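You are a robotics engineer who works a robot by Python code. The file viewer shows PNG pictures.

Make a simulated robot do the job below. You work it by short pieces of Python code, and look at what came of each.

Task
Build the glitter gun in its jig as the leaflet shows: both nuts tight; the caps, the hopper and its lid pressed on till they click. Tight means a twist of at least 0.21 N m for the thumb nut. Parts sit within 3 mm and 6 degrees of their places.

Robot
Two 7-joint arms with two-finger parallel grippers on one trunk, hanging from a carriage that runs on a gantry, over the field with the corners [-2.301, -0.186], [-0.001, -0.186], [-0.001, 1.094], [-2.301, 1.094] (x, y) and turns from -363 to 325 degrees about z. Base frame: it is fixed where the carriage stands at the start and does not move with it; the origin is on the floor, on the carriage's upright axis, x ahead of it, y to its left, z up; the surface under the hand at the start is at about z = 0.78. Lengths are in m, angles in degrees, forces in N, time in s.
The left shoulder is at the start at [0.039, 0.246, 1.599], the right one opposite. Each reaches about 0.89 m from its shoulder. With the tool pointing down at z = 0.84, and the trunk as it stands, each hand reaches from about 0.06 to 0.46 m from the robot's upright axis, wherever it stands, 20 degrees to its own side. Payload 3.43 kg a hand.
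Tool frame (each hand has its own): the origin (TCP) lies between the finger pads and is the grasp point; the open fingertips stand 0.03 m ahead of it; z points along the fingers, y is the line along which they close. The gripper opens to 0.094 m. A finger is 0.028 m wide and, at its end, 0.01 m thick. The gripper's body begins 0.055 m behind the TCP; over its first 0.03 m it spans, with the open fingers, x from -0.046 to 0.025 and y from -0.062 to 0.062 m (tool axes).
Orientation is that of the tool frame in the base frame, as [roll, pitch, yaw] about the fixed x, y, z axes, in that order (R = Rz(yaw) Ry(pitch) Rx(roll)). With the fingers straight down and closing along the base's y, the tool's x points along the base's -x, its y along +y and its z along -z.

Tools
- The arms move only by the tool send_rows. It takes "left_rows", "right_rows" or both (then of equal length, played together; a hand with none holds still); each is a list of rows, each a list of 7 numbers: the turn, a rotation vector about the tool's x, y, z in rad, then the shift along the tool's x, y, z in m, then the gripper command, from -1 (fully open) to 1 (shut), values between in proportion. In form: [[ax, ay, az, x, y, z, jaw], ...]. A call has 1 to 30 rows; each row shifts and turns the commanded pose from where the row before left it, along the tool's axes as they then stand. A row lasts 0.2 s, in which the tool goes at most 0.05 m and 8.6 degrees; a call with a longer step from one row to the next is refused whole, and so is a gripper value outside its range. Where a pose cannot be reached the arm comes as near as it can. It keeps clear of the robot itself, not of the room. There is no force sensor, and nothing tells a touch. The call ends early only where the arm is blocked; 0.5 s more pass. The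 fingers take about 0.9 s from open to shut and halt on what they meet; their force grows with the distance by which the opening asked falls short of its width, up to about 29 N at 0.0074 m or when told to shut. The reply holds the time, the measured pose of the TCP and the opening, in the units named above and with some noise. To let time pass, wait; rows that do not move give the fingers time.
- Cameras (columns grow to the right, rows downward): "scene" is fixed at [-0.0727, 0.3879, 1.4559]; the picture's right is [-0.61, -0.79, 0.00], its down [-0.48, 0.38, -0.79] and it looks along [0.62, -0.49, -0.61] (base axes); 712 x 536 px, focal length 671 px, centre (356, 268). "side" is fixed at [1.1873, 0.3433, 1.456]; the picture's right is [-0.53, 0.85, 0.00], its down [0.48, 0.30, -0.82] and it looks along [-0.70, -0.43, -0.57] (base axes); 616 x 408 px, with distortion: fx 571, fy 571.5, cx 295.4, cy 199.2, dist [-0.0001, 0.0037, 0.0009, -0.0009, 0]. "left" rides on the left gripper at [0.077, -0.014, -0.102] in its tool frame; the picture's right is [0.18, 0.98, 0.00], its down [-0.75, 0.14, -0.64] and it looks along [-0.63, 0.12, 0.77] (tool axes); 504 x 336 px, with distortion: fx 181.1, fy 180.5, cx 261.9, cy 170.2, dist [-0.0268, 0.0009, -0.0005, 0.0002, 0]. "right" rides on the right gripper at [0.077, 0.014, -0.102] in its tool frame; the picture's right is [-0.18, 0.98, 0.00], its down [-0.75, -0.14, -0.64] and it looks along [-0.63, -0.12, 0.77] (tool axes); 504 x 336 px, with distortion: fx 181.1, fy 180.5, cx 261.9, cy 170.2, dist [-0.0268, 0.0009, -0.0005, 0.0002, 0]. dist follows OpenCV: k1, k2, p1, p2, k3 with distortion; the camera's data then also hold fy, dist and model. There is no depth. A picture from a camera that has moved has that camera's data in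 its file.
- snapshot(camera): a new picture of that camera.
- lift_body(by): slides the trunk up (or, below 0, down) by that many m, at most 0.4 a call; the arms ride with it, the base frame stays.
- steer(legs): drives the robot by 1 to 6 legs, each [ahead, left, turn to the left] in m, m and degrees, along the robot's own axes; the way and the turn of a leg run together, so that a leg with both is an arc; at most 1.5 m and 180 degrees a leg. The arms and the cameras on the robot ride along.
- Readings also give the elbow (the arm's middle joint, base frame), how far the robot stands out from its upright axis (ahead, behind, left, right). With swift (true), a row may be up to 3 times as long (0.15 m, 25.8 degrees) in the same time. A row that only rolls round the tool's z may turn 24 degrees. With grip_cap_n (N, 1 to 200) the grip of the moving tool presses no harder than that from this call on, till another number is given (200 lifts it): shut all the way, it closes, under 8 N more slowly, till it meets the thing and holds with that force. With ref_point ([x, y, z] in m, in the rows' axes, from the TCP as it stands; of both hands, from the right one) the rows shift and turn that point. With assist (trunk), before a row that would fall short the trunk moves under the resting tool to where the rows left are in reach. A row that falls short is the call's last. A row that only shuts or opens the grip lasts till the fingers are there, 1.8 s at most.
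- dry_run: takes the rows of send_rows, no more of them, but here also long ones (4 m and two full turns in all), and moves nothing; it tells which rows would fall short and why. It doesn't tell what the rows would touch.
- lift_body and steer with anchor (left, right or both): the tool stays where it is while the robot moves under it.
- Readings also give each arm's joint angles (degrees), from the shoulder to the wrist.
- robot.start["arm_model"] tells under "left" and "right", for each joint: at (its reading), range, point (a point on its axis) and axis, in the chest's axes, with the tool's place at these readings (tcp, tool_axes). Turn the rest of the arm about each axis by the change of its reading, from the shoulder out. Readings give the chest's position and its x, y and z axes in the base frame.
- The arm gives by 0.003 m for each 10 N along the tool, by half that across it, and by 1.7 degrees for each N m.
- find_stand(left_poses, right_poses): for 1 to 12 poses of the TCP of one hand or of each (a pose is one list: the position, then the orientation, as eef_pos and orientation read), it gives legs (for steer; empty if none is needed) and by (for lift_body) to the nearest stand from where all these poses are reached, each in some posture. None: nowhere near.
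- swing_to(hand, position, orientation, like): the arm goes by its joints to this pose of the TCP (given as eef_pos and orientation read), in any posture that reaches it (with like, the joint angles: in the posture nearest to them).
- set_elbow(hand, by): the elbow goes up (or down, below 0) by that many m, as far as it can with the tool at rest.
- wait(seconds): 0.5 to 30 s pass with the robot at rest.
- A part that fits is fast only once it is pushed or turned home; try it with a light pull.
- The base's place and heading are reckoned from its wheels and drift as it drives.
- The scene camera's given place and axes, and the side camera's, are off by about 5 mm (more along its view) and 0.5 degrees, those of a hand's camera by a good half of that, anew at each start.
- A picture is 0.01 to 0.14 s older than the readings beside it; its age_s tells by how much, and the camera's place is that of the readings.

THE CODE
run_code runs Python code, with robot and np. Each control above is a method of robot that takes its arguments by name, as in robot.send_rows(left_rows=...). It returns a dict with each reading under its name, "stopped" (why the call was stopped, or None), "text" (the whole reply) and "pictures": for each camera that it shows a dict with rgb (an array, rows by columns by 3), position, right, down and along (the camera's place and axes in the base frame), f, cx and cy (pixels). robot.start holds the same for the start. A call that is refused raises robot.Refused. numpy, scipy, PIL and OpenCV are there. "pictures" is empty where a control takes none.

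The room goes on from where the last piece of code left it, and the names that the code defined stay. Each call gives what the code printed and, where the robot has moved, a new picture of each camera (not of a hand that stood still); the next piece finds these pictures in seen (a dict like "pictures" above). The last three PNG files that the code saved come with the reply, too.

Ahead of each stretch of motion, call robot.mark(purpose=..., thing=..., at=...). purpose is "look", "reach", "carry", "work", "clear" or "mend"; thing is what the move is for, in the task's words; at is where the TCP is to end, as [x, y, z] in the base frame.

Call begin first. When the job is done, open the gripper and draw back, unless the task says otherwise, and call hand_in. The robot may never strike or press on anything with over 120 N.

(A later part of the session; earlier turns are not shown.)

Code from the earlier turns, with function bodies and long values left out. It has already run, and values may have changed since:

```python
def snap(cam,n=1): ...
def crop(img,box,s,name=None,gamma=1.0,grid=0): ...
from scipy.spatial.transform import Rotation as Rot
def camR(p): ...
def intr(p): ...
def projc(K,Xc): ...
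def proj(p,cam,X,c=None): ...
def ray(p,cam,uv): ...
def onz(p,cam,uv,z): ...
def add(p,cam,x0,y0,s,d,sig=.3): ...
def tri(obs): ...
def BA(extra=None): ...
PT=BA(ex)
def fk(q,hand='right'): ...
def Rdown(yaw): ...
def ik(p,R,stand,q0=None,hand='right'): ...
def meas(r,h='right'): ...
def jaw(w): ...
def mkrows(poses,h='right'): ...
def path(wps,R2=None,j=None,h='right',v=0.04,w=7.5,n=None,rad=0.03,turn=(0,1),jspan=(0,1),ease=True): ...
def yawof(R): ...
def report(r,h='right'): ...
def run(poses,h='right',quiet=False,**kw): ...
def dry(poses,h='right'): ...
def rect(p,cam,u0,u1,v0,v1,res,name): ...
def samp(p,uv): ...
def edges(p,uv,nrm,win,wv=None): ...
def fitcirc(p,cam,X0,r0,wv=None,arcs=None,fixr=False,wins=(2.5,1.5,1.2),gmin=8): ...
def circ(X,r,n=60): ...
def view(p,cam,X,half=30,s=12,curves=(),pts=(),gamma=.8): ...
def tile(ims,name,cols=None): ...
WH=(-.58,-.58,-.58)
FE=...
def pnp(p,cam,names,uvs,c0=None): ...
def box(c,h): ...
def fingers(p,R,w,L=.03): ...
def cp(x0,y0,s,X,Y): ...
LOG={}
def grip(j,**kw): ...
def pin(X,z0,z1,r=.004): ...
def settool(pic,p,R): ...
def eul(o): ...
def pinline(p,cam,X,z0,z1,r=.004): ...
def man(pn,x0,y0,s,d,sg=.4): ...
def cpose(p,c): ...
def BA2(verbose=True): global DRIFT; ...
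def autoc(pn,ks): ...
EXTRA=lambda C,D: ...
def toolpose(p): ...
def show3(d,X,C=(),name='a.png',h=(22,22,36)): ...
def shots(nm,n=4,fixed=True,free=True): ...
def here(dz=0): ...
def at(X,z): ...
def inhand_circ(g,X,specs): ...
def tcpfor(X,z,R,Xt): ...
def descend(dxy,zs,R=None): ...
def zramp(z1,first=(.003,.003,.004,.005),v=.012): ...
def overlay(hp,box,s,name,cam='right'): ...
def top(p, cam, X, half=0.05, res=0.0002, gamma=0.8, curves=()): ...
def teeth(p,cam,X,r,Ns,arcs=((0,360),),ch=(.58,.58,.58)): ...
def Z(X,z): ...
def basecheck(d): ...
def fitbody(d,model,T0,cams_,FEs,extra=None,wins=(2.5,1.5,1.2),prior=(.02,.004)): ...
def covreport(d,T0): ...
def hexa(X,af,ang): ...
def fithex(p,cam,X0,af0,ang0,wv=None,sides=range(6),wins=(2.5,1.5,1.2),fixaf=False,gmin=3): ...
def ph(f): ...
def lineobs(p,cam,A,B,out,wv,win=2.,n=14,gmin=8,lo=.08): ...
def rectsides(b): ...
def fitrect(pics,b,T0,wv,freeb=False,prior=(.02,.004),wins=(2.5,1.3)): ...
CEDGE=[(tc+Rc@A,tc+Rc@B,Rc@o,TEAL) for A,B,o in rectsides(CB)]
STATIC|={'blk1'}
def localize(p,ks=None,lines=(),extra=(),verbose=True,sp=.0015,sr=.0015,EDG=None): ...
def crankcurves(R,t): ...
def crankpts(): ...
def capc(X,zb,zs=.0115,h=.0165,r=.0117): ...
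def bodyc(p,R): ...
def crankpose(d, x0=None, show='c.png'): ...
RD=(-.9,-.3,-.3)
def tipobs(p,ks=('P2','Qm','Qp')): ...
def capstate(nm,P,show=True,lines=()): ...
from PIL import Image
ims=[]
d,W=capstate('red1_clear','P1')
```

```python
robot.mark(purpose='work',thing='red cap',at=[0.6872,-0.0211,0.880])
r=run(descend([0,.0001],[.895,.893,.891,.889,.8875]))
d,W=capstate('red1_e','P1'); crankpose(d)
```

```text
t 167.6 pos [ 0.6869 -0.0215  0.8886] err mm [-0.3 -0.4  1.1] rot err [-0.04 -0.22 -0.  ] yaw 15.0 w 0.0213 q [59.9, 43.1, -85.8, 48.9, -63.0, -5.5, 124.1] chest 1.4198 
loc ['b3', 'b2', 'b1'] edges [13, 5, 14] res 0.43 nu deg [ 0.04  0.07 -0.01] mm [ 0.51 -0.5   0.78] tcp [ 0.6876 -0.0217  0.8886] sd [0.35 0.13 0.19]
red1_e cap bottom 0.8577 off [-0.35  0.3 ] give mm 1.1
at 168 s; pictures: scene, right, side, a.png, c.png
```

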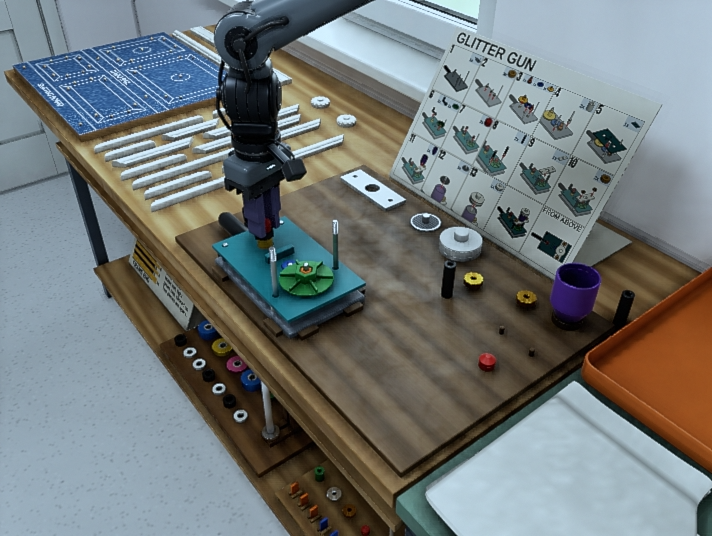

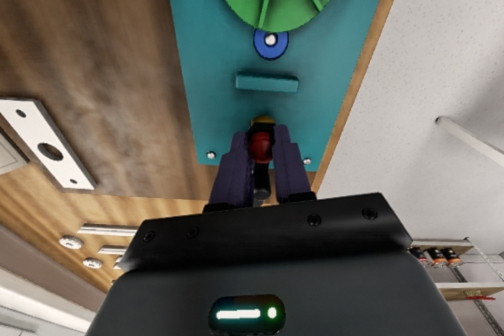

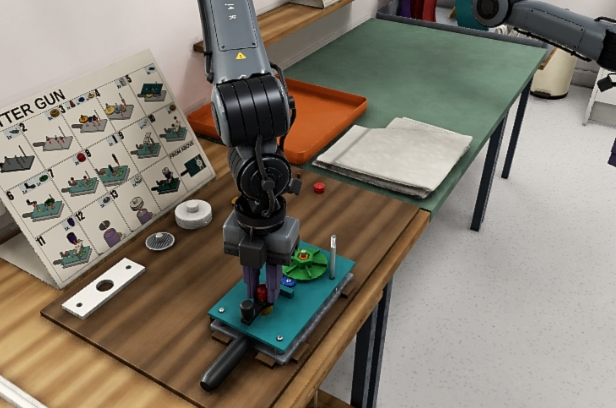

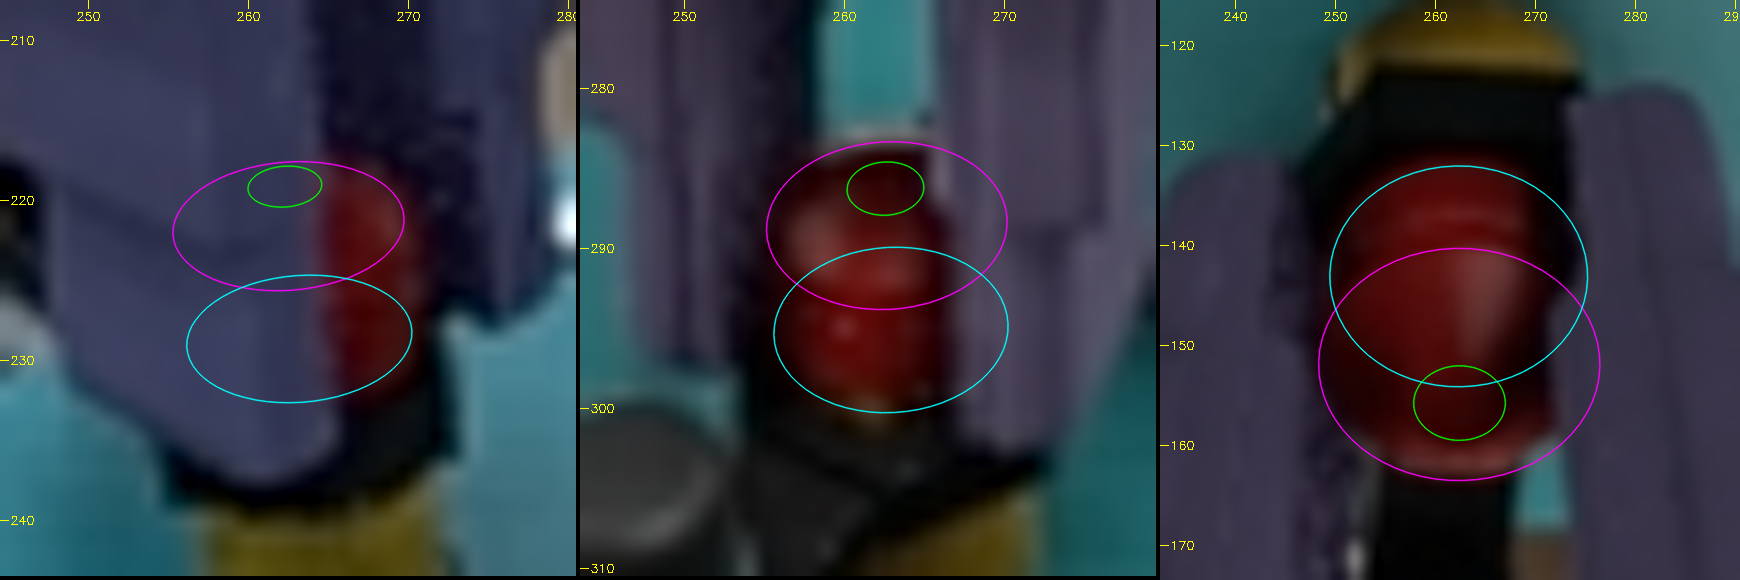

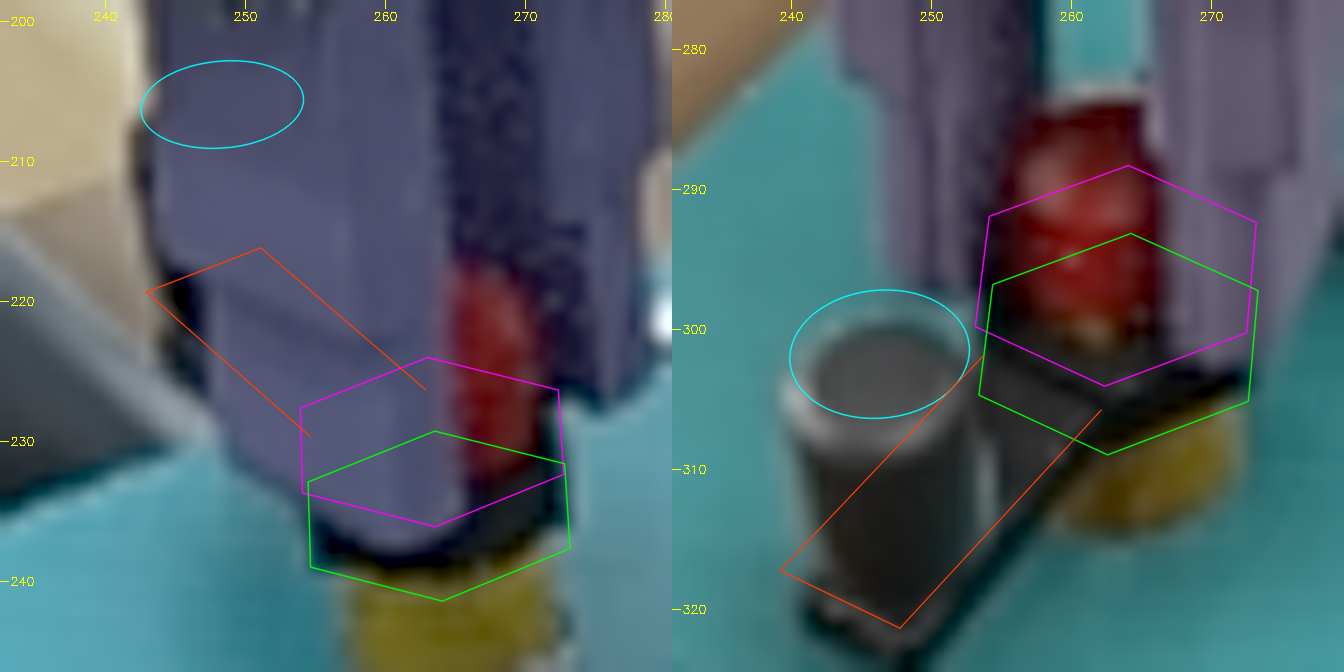

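```python
robot.mark(purpose='work',thing='red cap',at=[0.6872,-0.0211,0.8865])
r=run(descend([0,0],[.885,.882,.879,.8775,.8775]))
d,W=capstate('red1_f','P1',show=False)
r=run(descend([0,0],[.882,.8855,.8868]))
d,W=capstate('red1_pull3','P1',show=False)
ks=['red1_e','red1_c','red1_d','red1_f','red1_pull3']
tile([view(LOG[k]['side'],'side',PT['P1']+[0.015,0,-.008],24,10) for k in ks],'a.png',cols=3)
tile([view(LOG[k]['scene'],'scene',PT['P1']+[0.0,0,-.008],24,10) for k in ks],'b.png',cols=3)
```

```text
t 168.7 pos [ 0.6864 -0.0203  0.8867] err mm [-0.8  0.8  9.2] rot err [ 0.03 -0.1   0.  ] yaw 15.0 w 0.0213 q [59.7, 42.6, -85.7, 48.0, -62.8, -5.2, 123.7] chest 1.4197 
loc ['b3', 'b2', 'b1'] edges [13, 5, 14] res 0.36 nu deg [ 0.03  0.03 -0.  ] mm [ 1.   -0.61  6.82] tcp [ 0.688  -0.0215  0.8866] sd [0.3  0.11 0.19]
red1_f cap bottom 0.8558 off [-0.7   0.08] give mm 9.1
t 169.5 pos [ 0.6863 -0.0203  0.8867] err mm [-0.9  0.8 -0.1] rot err [ 0.05 -0.19  0.  ] yaw 15.0 w 0.0213 q [59.6, 42.9, -85.5, 48.5, -62.8, -5.6, 123.8] chest 1.4195 
loc ['b3', 'b2', 'b1'] edges [13, 5, 14] res 0.39 nu deg [-0.02  0.    0.01] mm [ 0.94 -0.52 -0.09] tcp [ 0.6879 -0.0214  0.8867] sd [0.26 0.1  0.18]
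red1_pull3 cap bottom 0.8559 off [-0.64 -0.  ] give mm -0.1
at 170 s; pictures: scene, side, a.png, b.png
```

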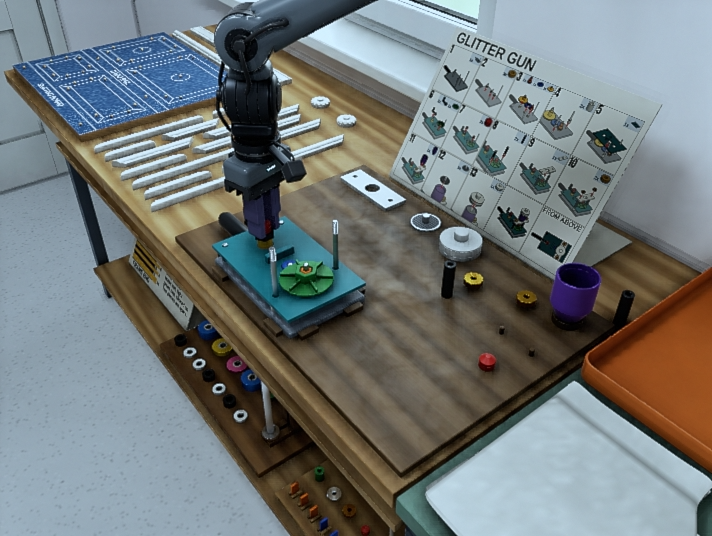

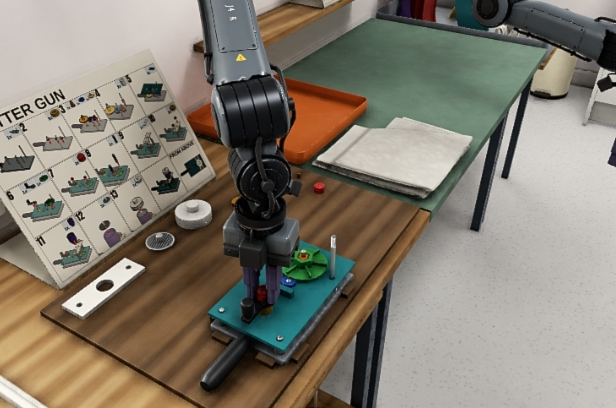

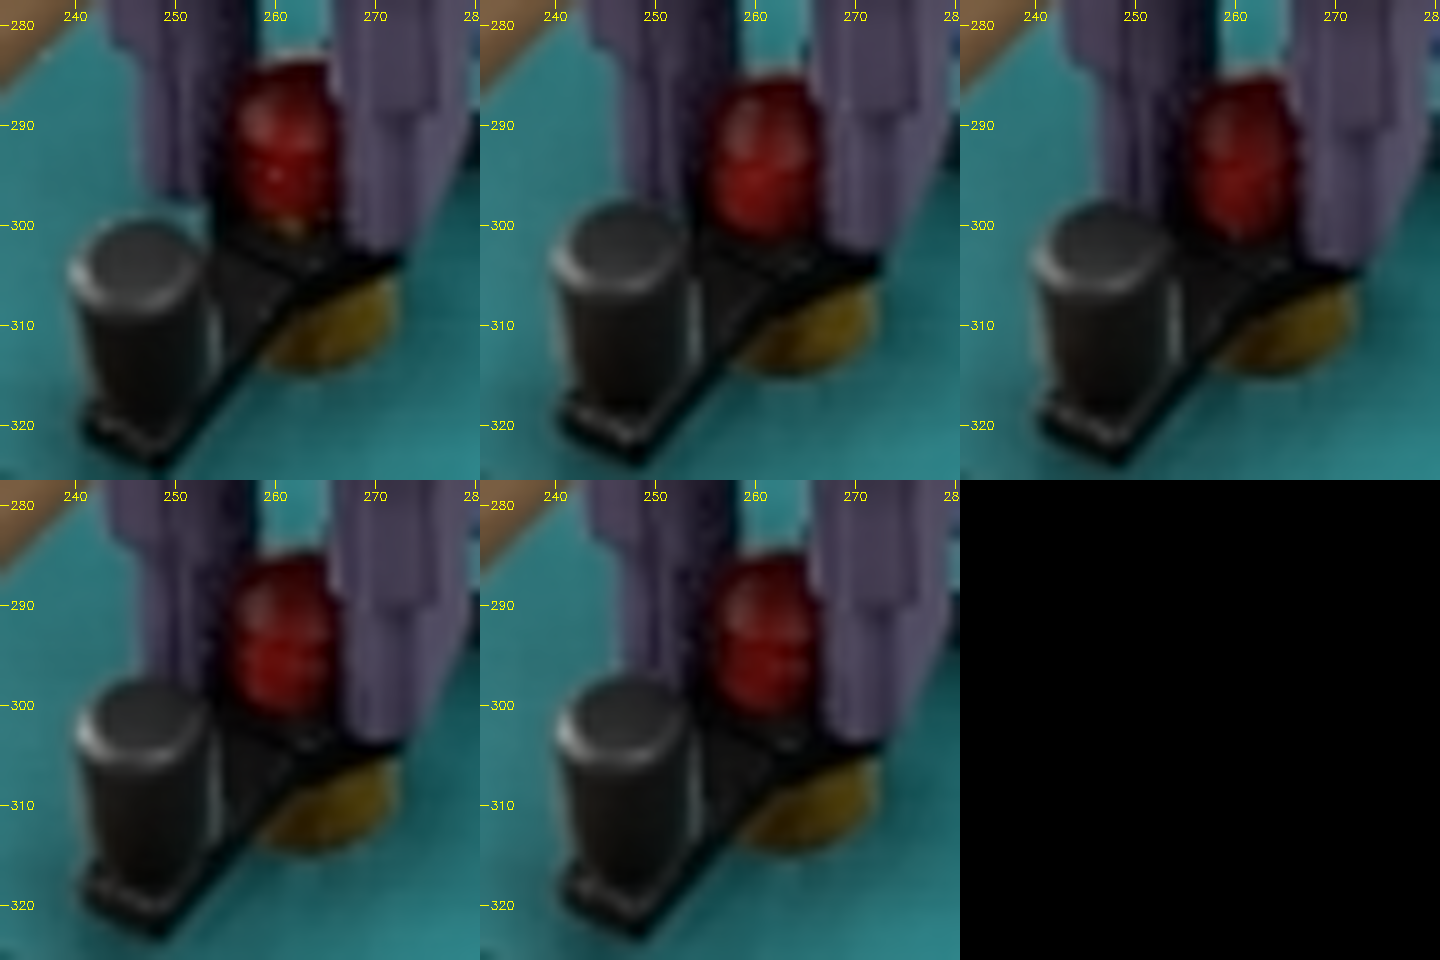

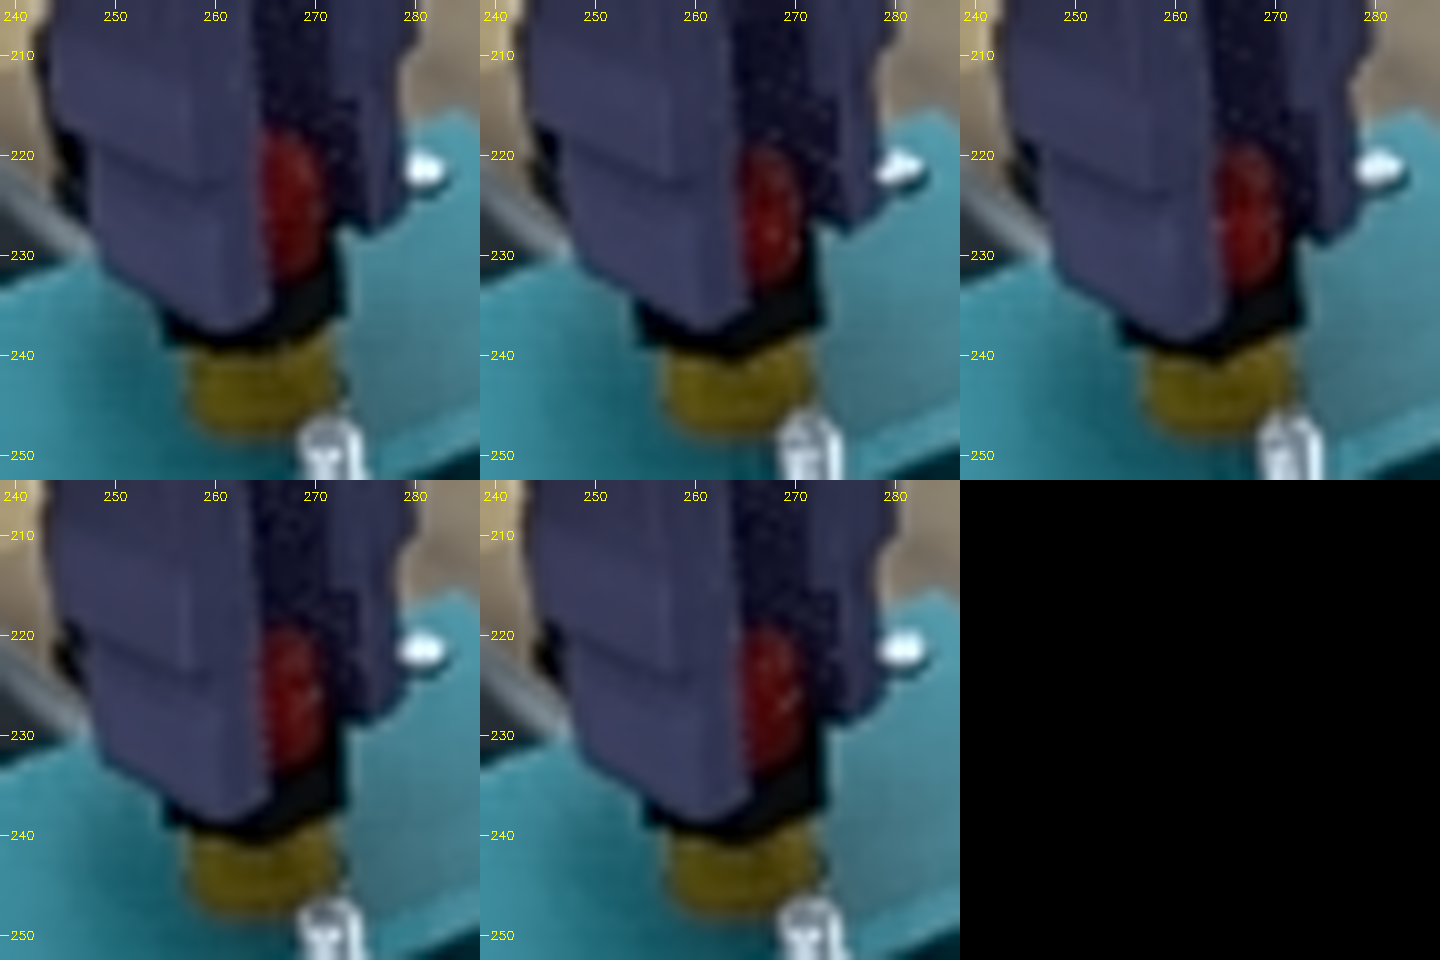

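```python
robot.mark(purpose='work',thing='red cap',at=[0.6872,-0.0211,0.8915])
r=run(descend([0,0],[.8862,.8862,.8862,.8862,.888,.890,.8915]),grip_cap_n=4)
d,W=capstate('red1_pull4','P1',show=False)
ks=['red1_f','red1_pull3','red1_pull4']
tile([view(LOG[k]['side'],'side',PT['P1']+[0.015,0,-.008],24,10) for k in ks]+[view(LOG[k]['scene'],'scene',PT['P1']+[0.0,0,-.008],24,10) for k in ks],'a.png',cols=3)
```

```text
t 171.3 pos [ 0.6851 -0.0218  0.8914] err mm [-2.1 -0.7 -0.1] rot err [ 0.05 -0.19  0.  ] yaw 15.0 w 0.022 q [59.7, 43.6, -85.2, 49.9, -63.3, -6.1, 124.4] chest 1.4199 
loc ['b3', 'b2', 'b1'] edges [13, 4, 14] res 0.28 nu deg [-0.07 -0.   -0.02] mm [-0.79 -0.78 -1.19] tcp [ 0.6859 -0.0221  0.8903] sd [0.26 0.12 0.19]
red1_pull4 cap bottom 0.8595 off [1.38 0.65] give mm -1.2
at 171 s; pictures: scene, right, side, a.png
```

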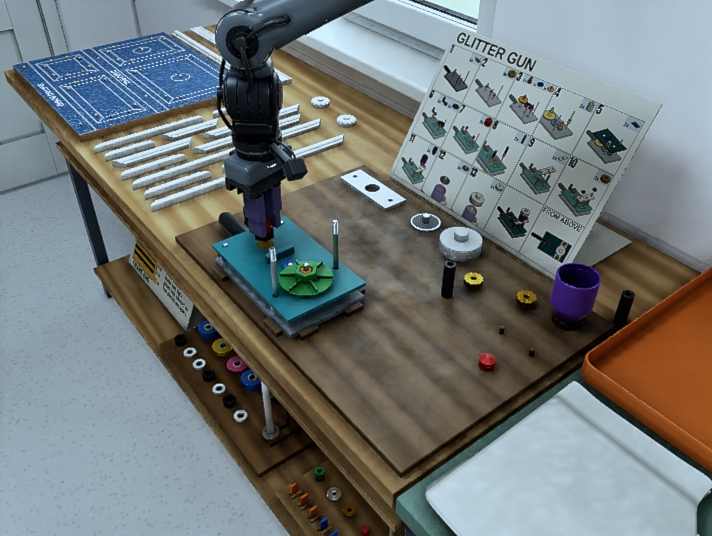

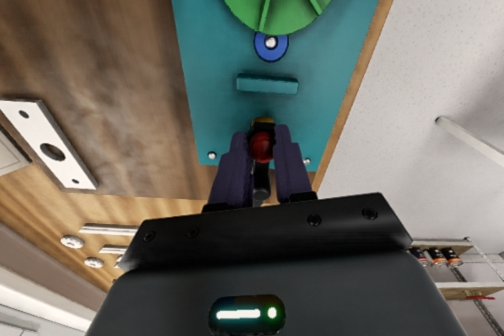

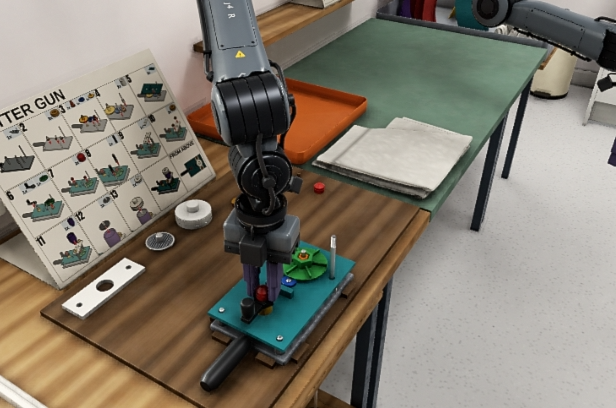

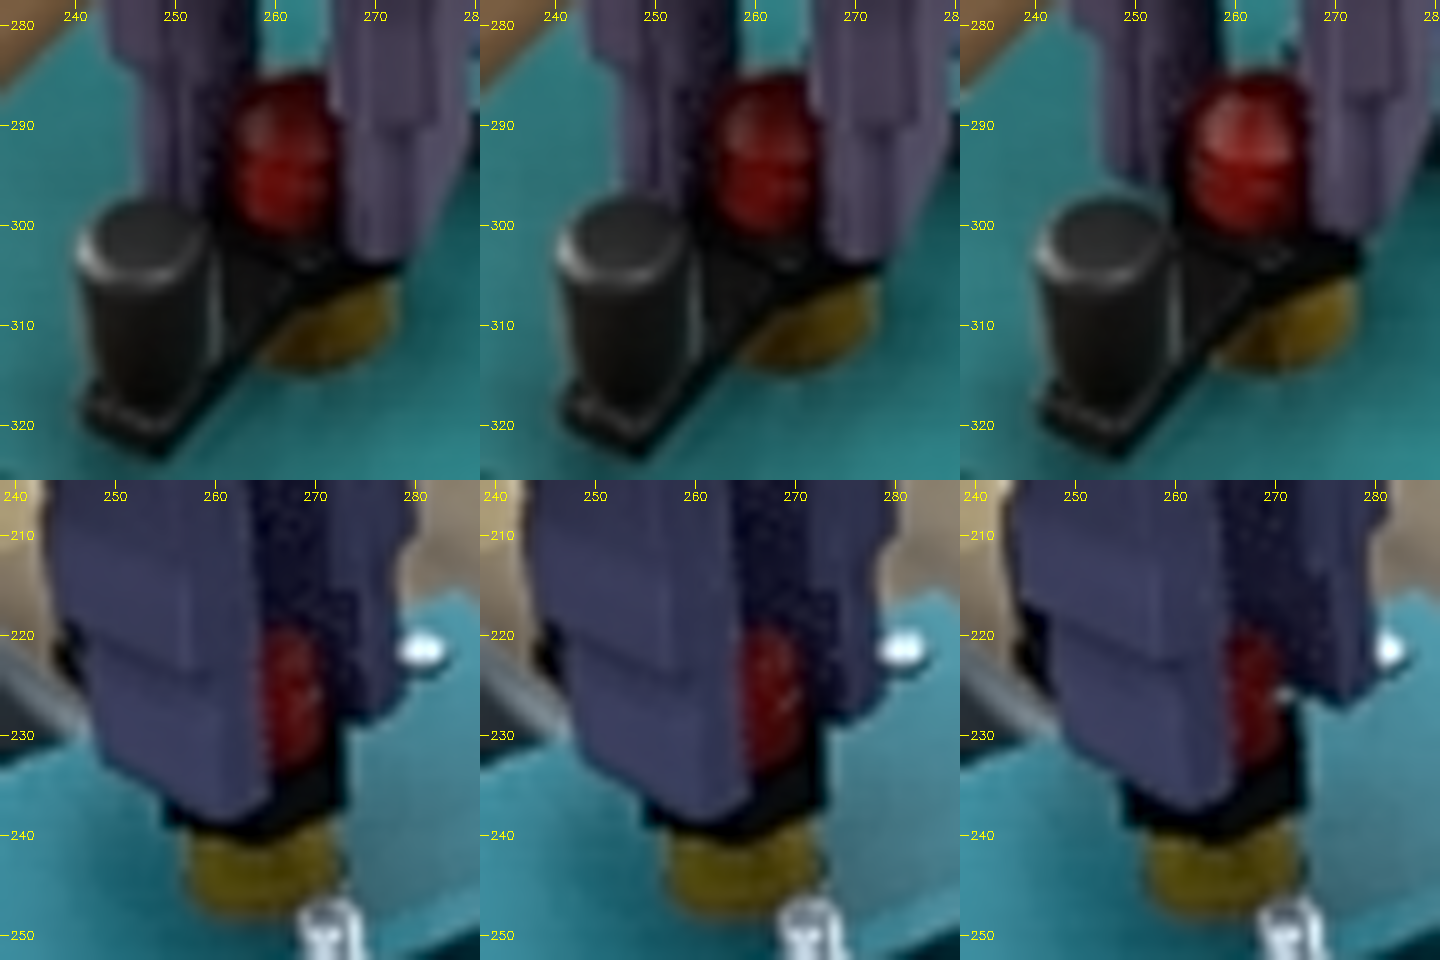

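```python
for k in LOG:
    if k.endswith('_pre') or k.endswith('_over'): print(k,LOG[k]['cmd'][0],round(yawof(LOG[k]['cmd'][1]),1),round(float(LOG[k]['cmd'][2]),2),LOG[k]['r']['right_joint angles'])
print(FE); print(CEDGE); print(RD,WH,STATIC)
d=LOG['red1_pull4']
ob=[]
for c in ['scene','side']:
    f=fitcirc(d[c],c,np.array([.3185,-.1368,.8043]),.011,RD); print(c,f['X'],f['r'],f['inl'])
X=np.array([.3185,-.1368,.8043])
tile([view(d[c],c,X,16,18,[circ(X,.011),circ(X-[0,0,.0131],.011)]) for c in ['scene','side']],'a.png')
```

```text
wa2_pre [0.4575 0.013  0.8228] -0.0 0.28 [-5.6, -1.9, 0.6, 90.1, 18.5, -84.0, 26.3]
wa2_over [ 0.689  -0.0225  0.903 ] -0.0 1.0 [23.3, 8.6, 19.4, 65.2, 13.2, -90.0, 11.1]
wa3_pre [0.3618 0.0157 0.8228] -0.0 0.28 [-15.7, 0.7, -12.7, 99.1, 22.6, -83.1, 35.4]
wa3_over [ 0.6187 -0.0214  0.8693] -0.0 1.0 [13.1, 3.5, 16.4, 75.5, 18.7, -89.0, 9.9]
wa1_pre [ 0.369  -0.1264  0.8235] -0.0 0.28 [-30.6, -8.9, 13.0, 110.7, 3.9, -79.0, 25.9]
wa1_over [ 0.5741 -0.0208  0.8987] 90.0 1.0 [48.7, 52.8, -74.2, 81.8, -67.8, -20.9, 66.9]
org_pre [0.3052 0.0264 0.8465] 34.8 0.34 [46.1, 35.4, -95.0, 101.4, -63.5, -40.4, 158.4]
org_over [ 0.5747 -0.0207  0.9219] 18.0 1.0 [59.0, 55.1, -86.8, 85.9, -65.9, -15.5, 144.0]
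blue_pre [ 0.3416 -0.0569  0.8315] 37.0 0.23 [42.9, 49.6, -97.8, 107.0, -51.3, -40.0, 143.4]
blue_over [ 0.6182 -0.0212  0.8784] 0.0 1.0 [56.1, 49.4, -86.1, 69.1, -61.1, -12.1, 151.1]
yel_pre [ 0.4574 -0.0641  0.837 ] 45.6 0.26 [47.0, 55.8, -93.9, 97.0, -50.9, -27.3, 122.2]
yel_over [ 0.687  -0.0218  0.916 ] 40.0 1.0 [63.8, 46.4, -89.5, 55.2, -64.2, -4.1, 103.1]
wh2_pre [0.4088 0.0327 0.8315] 45.0 0.34 [49.6, 40.2, -93.7, 90.2, -57.6, -29.6, 132.7]
wh2_over [0.5726 0.0307 0.9599] 45.0 1.0 [63.9, 49.7, -85.2, 84.2, -72.8, -14.8, 122.0]
wh1_pre [ 0.3615 -0.1827  0.8318] 45.0 0.34 [35.3, 68.9, -101.4, 113.7, -32.0, -37.9, 116.0]
wh1_over [ 0.5728 -0.0749  0.9603] 45.0 1.0 [59.5, 65.8, -85.0, 97.0, -68.3, -14.6, 118.3]
cov_pre [ 0.7411 -0.186   0.8285] 89.9 0.49 [54.2, 42.0, -101.5, 21.7, -50.0, 20.4, 35.6]
cov_over [ 0.6463 -0.0199  0.957 ] 89.9 1.0 [67.6, 53.7, -90.2, 74.2, -68.7, -7.7, 64.7]
crank_pre [ 0.4548 -0.1408  0.834 ] 20.0 0.32 [41.8, 66.3, -94.6, 102.7, -43.2, -27.0, 140.8]
crank_over [ 0.7295 -0.0206  0.9027] 20.6 1.0 [64.7, 35.2, -90.6, 29.1, -64.5, 3.1, 109.7]
green_pre [ 0.5464 -0.2001  0.8315] 31.8 0.11 [41.1, 71.2, -92.1, 90.2, -40.6, -14.4, 116.5]
green_over [ 0.575  -0.0209  0.8965] 18.7 1.0 [54.8, 53.3, -83.9, 82.0, -64.1, -16.6, 140.4]
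red1_pre [ 0.5435 -0.1172  0.8245] 92.0 0.28 [49.5, 61.1, -96.7, 86.3, -45.7, -15.7, 63.6]
red1_over [ 0.6873 -0.0214  0.902 ] 15.0 1.0 [60.3, 44.7, -83.7, 51.7, -65.3, -7.1, 124.7]
{'wa1': (0.011, (-0.75, -0.65, 0)), 'wa2': (0.0105, (-0.75, -0.65, 0)), 'wa3': (0.011, (-0.75, -0.65, 0)), 'wh1': (0.0047, (0.58, 0.58, 0.58)), 'wh2': (0.0092, (-0.58, -0.58, -0.58)), 'H1': (0.0126, (0, 0.7, 0.7)), 'H2': (0.0126, (0, 0.7, 0.7)), 'H3': (0.0126, (0, 0.7, 0.7)), 'cA': (0.0045, (0, 0.7, 0.7)), 'cB': (0.0045, (0, 0.7, 0.7)), 'cC': (0.0045, (0, 0.7, 0.7)), 'cD': (0.0045, (0, 0.7, 0.7)), 'b1': (0.0045, (0.58, 0.58, 0.58)), 'b2': (0.014, (0.58, 0.58, 0.58)), 'b3': (0.0045, (0.58, 0.58, 0.58)), 'nut1': (0.0042, (0.7, 0.7, 0.1)), 'nut2': (0.0042, (0.7, 0.7, 0.1)), 'org': (0.0046, (0.9, 0.4, 0)), 'blue': (0.0047, (0.3, 0.45, 0.85)), 'yel': (0.0046, (0.7, 0.7, 0.1)), 'blk1': (0.0047, (0.58, 0.58, 0.58)), 'P2': (0.0036, (-0.58, -0.58, -0.58)), 'Qm': (0.0036, (-0.58, -0.58, -0.58)), 'Qp': (0.0036, (-0.58, -0.58, -0.58))}
[(array([ 0.5191, -0.0889,  0.8287]), array([ 0.7393, -0.0896,  0.8286]), array([-0.0033, -1.    , -0.0004]), array([ 0.55, -0.6 , -0.55])), (array([ 0.7393, -0.0896,  0.8286]), array([0.7398, 0.0466, 0.8286]), array([ 1.    , -0.0033, -0.0005]), array([ 0.55, -0.6 , -0.55])), (array([0.7398, 0.0466, 0.8286]), array([0.5195, 0.0474, 0.8287]), array([0.0033, 1.    , 0.0004]), array([ 0.55, -0.6 , -0.55])), (array([0.5195, 0.0474, 0.8287]), array([ 0.5191, -0.0889,  0.8287]), array([-1.    ,  0.0033,  0.0005]), array([ 0.55, -0.6 , -0.55]))]
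(-0.9, -0.3, -0.3) (-0.58, -0.58, -0.58) {'b3', 'blk1', 'nut1', 'b2', 'b1', 'nut2'}
scene [ 0.3178 -0.1368  0.8043] 0.01118640205574858 0.8055555555555556
side [ 0.317  -0.1372  0.8043] 0.011191933696749676 0.9583333333333334
at 171 s; pictures: a.png
```

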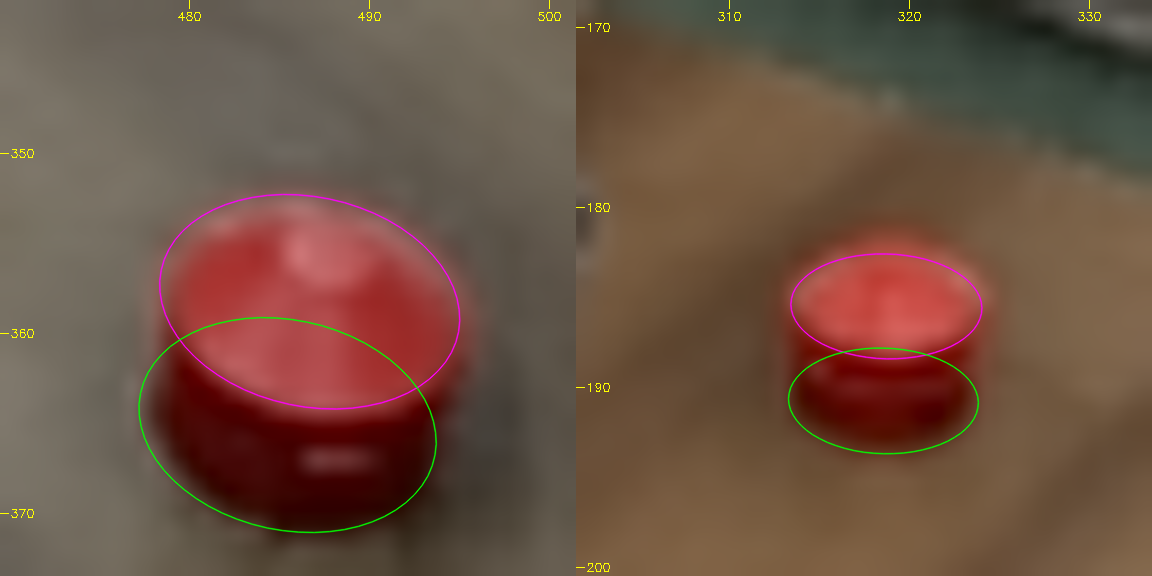

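```python
PT['red2s']=np.array([.3178,-.1369,.8043])
robot.mark(purpose='clear',thing='red cap',at=[0.6872,-0.0211,0.93])
r=grip(jaw(.036),grip_cap_n=200)
R=Rdown(60); X=PT['red2s']
ps=path([[.6872,-.0211,.968],[.45,-.095,.96],[X[0],X[1],.90],[X[0],X[1],.8245]],R,rad=.045,turn=(.1,.8))
print(len(ps)); dry(ps)
robot.mark(purpose='reach',thing='red cap',at=[X[0],X[1],.8245])
r=run(ps)
d=shots('red2_pre',6); hp=d['right']; tp,tR=localize(hp,EDG=CEDGE)
f=fitcirc(hp,'right',X,.011,RD); print(f['X'],f['r'],f['inl'], 'in tool',(tR.T@(f['X']-tp)*1e3).round(2))
show3(d,X,[circ(X,.011),circ(X-[0,0,.0131],.011),circ(f['X'],f['r'])],h=(18,18,29))
tile([view(d[c],c,PT['P1']+[0.015,0,-.008],24,14) for c in ['scene','side']],'b.png')
```

```text
t 172.1 pos [ 0.6852 -0.0208  0.8943] err mm [-2.   0.3  2.8] rot err [ 0.15 -0.17  0.  ] yaw 15.0 w 0.0362 q [59.9, 43.7, -85.1, 50.0, -63.5, -6.1, 124.5] chest 1.4199 
18
every row is in reach
t 176.6 pos [ 0.3159 -0.1379  0.8256] err mm [-1.9 -1.   1.1] rot err [-0.1  -0.17  0.1 ] yaw 60.1 w 0.0362 q [34.7, 59.5, -100.3, 113.7, -37.5, -44.8, 109.5] chest 1.4192 
loc ['nut1', 'nut2'] edges [] res 0.14 nu deg [ 0.   -0.01 -0.01] mm [-0.17  0.04  0.02] tcp [ 0.3172 -0.1371  0.8248] sd [0.54 0.37 0.54]
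[ 0.3179 -0.1364  0.8043] 0.01194994498789081 0.3055555555555556 in tool [-1.03 -0.23 20.5 ]
at 177 s; pictures: scene, right, side, a.png, b.png
```

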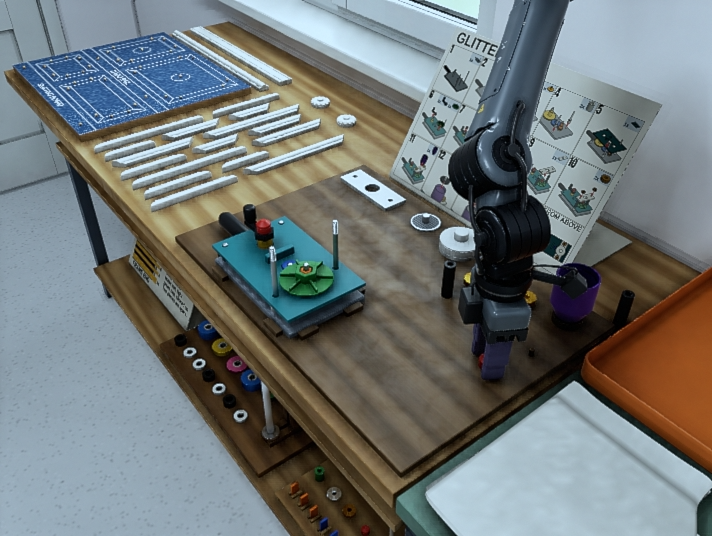

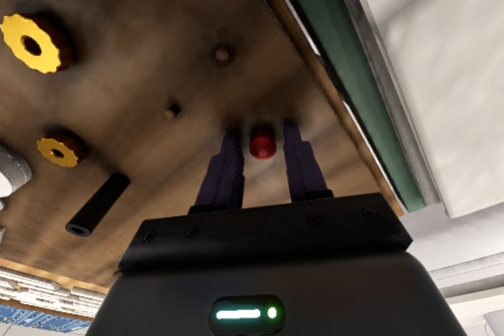

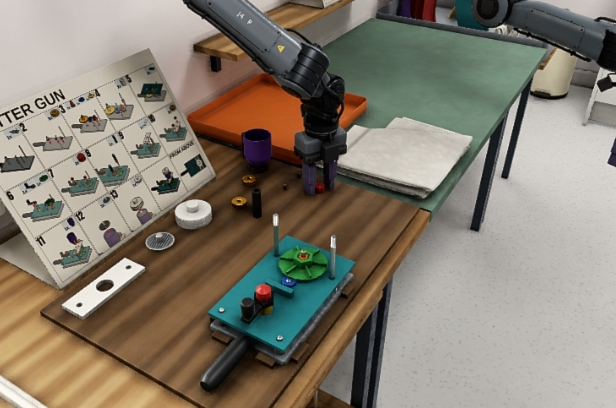

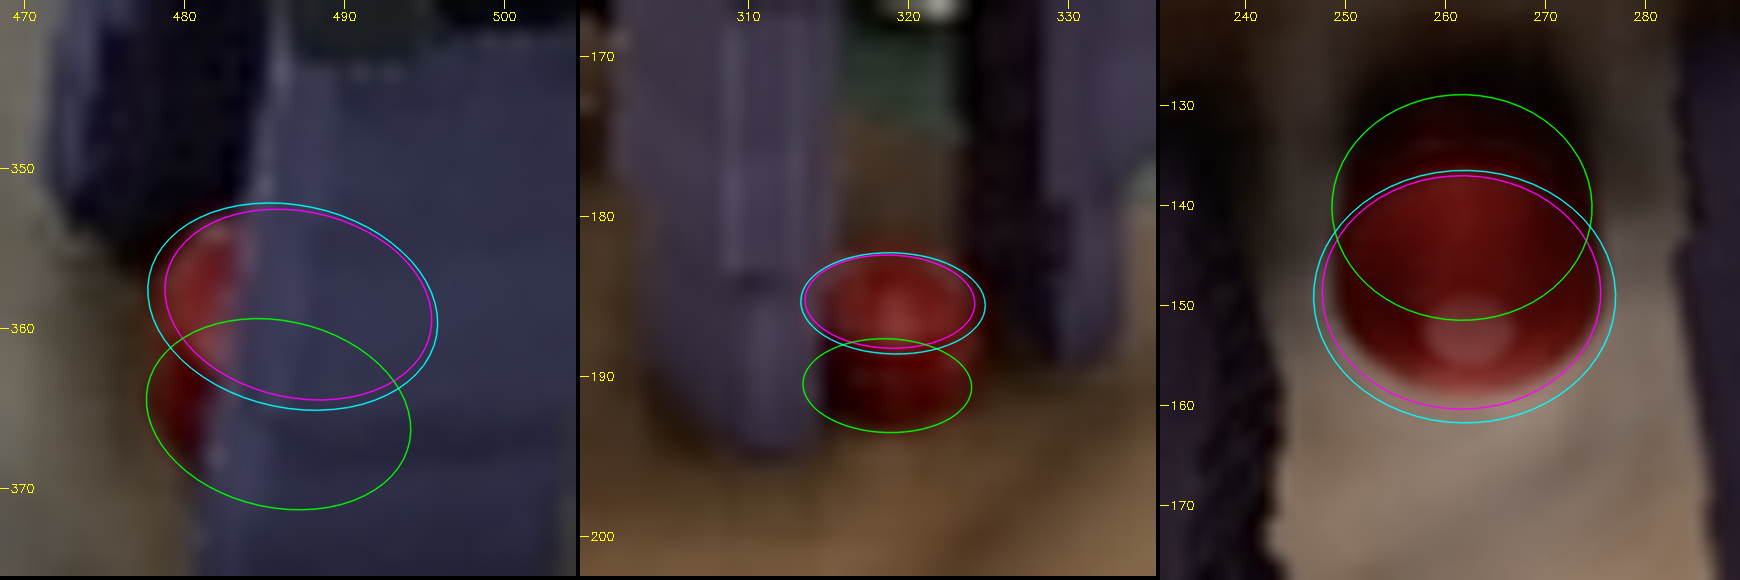

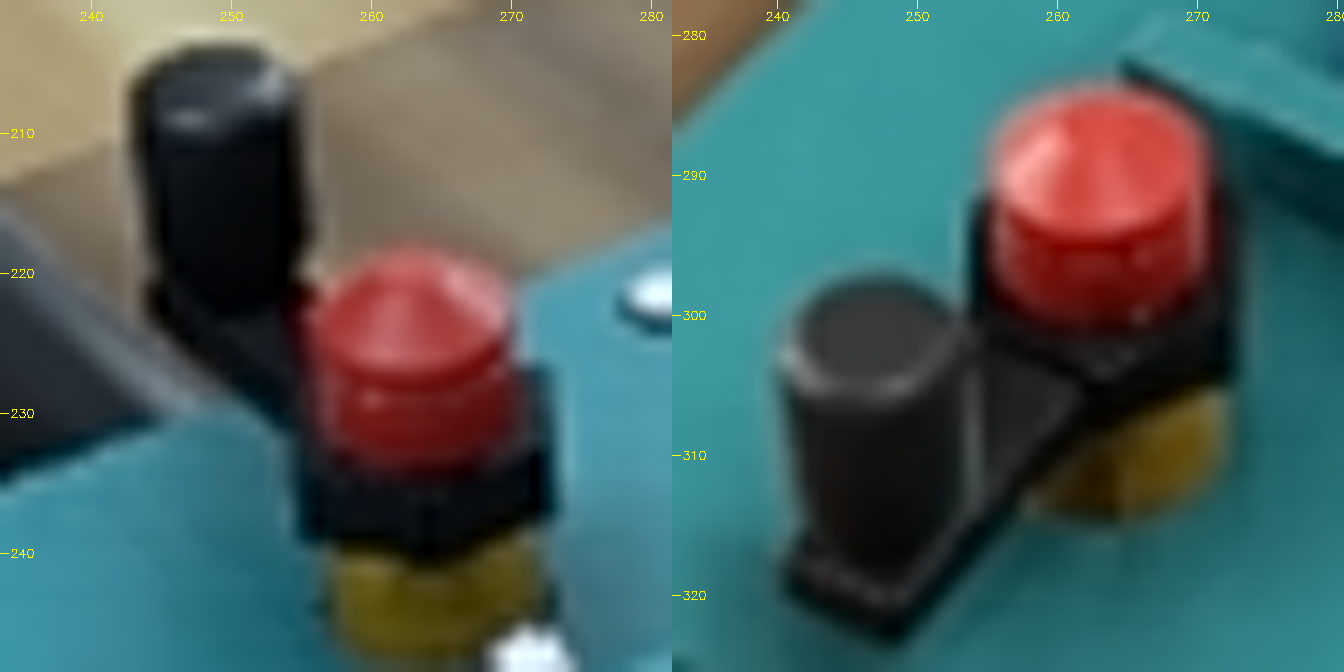

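```python
a=LOG['red1_pre']['right']; b=LOG['red2_pre']['right']
G=(0,.7,.7)
def capfit(hp,X):
    tp,tR=toolpose(hp); yaw=yawof(tR)
    f=fitcirc(hp,'right',X,.011,G,arcs=[(yaw-85,yaw+85)],wins=(3,2,1.2),gmin=5)
    print(f['X'],'r %.2f inl %.2f'%(f['r']*1e3,f['inl']),'in tool',(tR.T@(f['X']-tp)*1e3).round(2))
    f2=fitcirc(hp,'right',X,.0108,G,arcs=[(yaw-85,yaw+85)],wins=(3,2,1.2),gmin=5,fixr=True)
    print(f2['X'],'fixr in tool',(tR.T@(f2['X']-tp)*1e3).round(2))
    return f2
ta,Ra=toolpose(a); Xa=ta+Ra@np.array([-.0018,0,.0203])
fa=capfit(a,Xa); fb=capfit(b,PT['red2s'])
tile([view(a,'right',fa['X'],24,16,[circ(fa['X'],.0108),circ(fa['X']+[0,0,.0045],.0035)],gamma=.6),view(b,'right',fb['X'],24,16,[circ(fb['X'],.0108),circ(fb['X']+[0,0,.0045],.0035)],gamma=.6)],'a.png')
```

```text
[ 0.543  -0.1176  0.8043] r 10.71 inl 0.58 in tool [ 0.27  0.46 20.3 ]
[ 0.5431 -0.1177  0.8043] fixr in tool [ 0.36  0.39 20.3 ]
[ 0.3165 -0.1374  0.8043] r 10.82 inl 1.00 in tool [ 0.58  0.46 20.5 ]
[ 0.3166 -0.1374  0.8043] fixr in tool [ 0.55  0.45 20.5 ]
at 177 s; pictures: a.png
```

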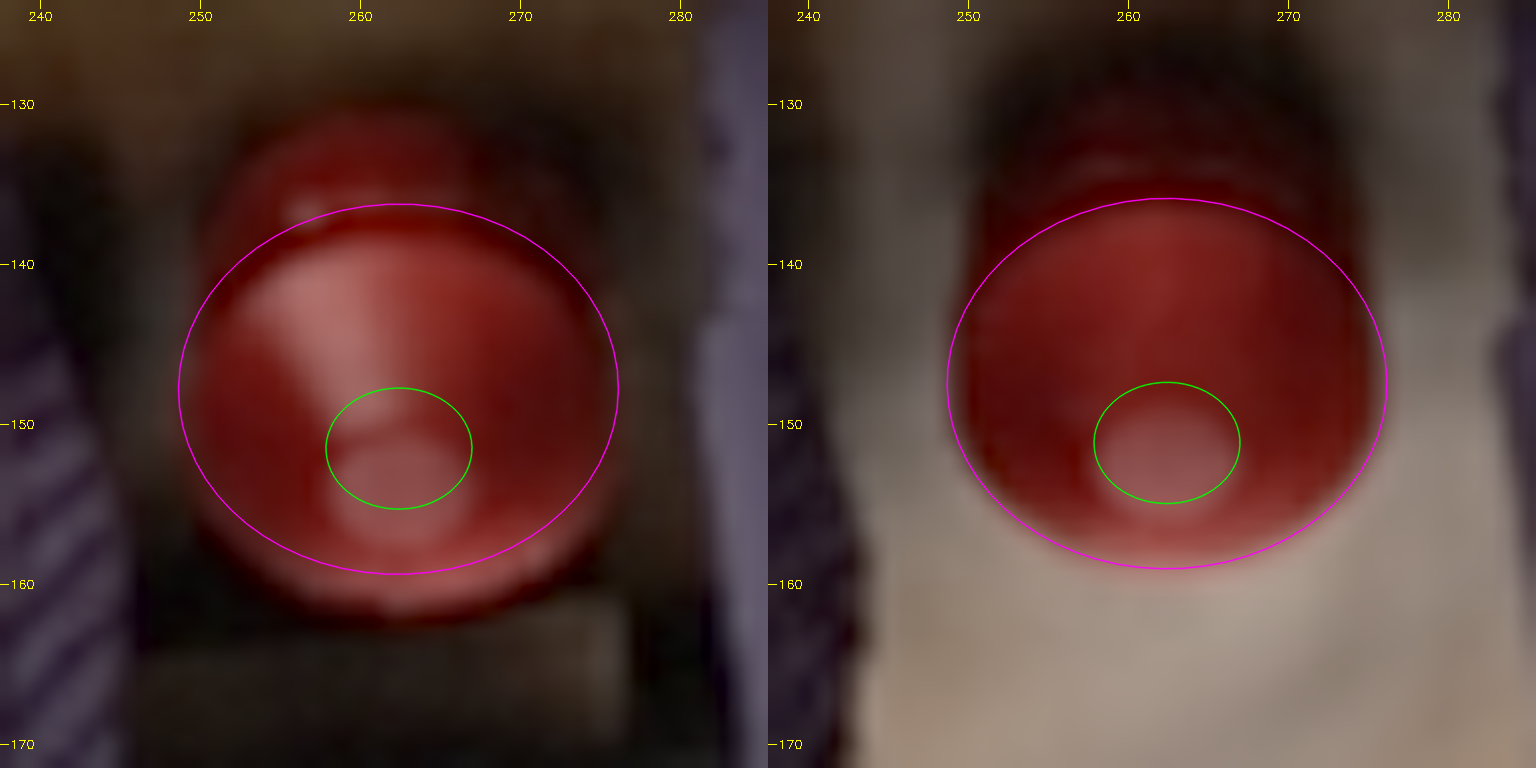

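```python
Xt=np.array([.0005,0,.0205])
robot.mark(purpose='reach',thing='red cap',at=list(here()))
r=grip(1.0)
d=shots('red2_grip',4,fixed=False)
R=Rdown(60); T=tcpfor(PT['P3'],.899,R,Xt)
ps=path([at(here(),.90),[.49,-.04,.948],at(T,.945),T],R,rad=.03); dry(ps)
robot.mark(purpose='carry',thing='red cap',at=list(T))
r=run(ps)
d,W=capstate('red2_over','P3')
tile([crop(LOG[k]['right']['rgbf'],(232,115,292,175),10,None,.6,10) for k in ['red2_pre','red2_grip','red2_over']],'b.png')
```

```text
t 177.4 pos [ 0.316  -0.138   0.8256] err mm [-1.8 -1.1  1.1] rot err [-0.1  -0.17  0.1 ] yaw 60.1 w 0.0207 q [34.7, 59.5, -100.3, 113.7, -37.5, -44.8, 109.5] chest 1.4192 
every row is in reach
t 180.4 pos [ 0.5749 -0.019   0.9005] err mm [0.3 1.6 1.5] rot err [-0.05 -0.09  0.1 ] yaw 60.1 w 0.0207 q [57.5, 53.4, -88.2, 82.8, -62.6, -15.7, 100.7] chest 1.4199 
loc [] edges [20, 10, 20] res 0.25 nu deg [-0.    0.    0.17] mm [-0.05  0.09  0.11] tcp [ 0.5746 -0.0201  0.8995] sd [0.14 0.14 0.32]
red2_over cap bottom 0.8659 off [-0.05 -0.47] give mm 0.5
at 180 s; pictures: scene, right, side, a.png, b.png
```

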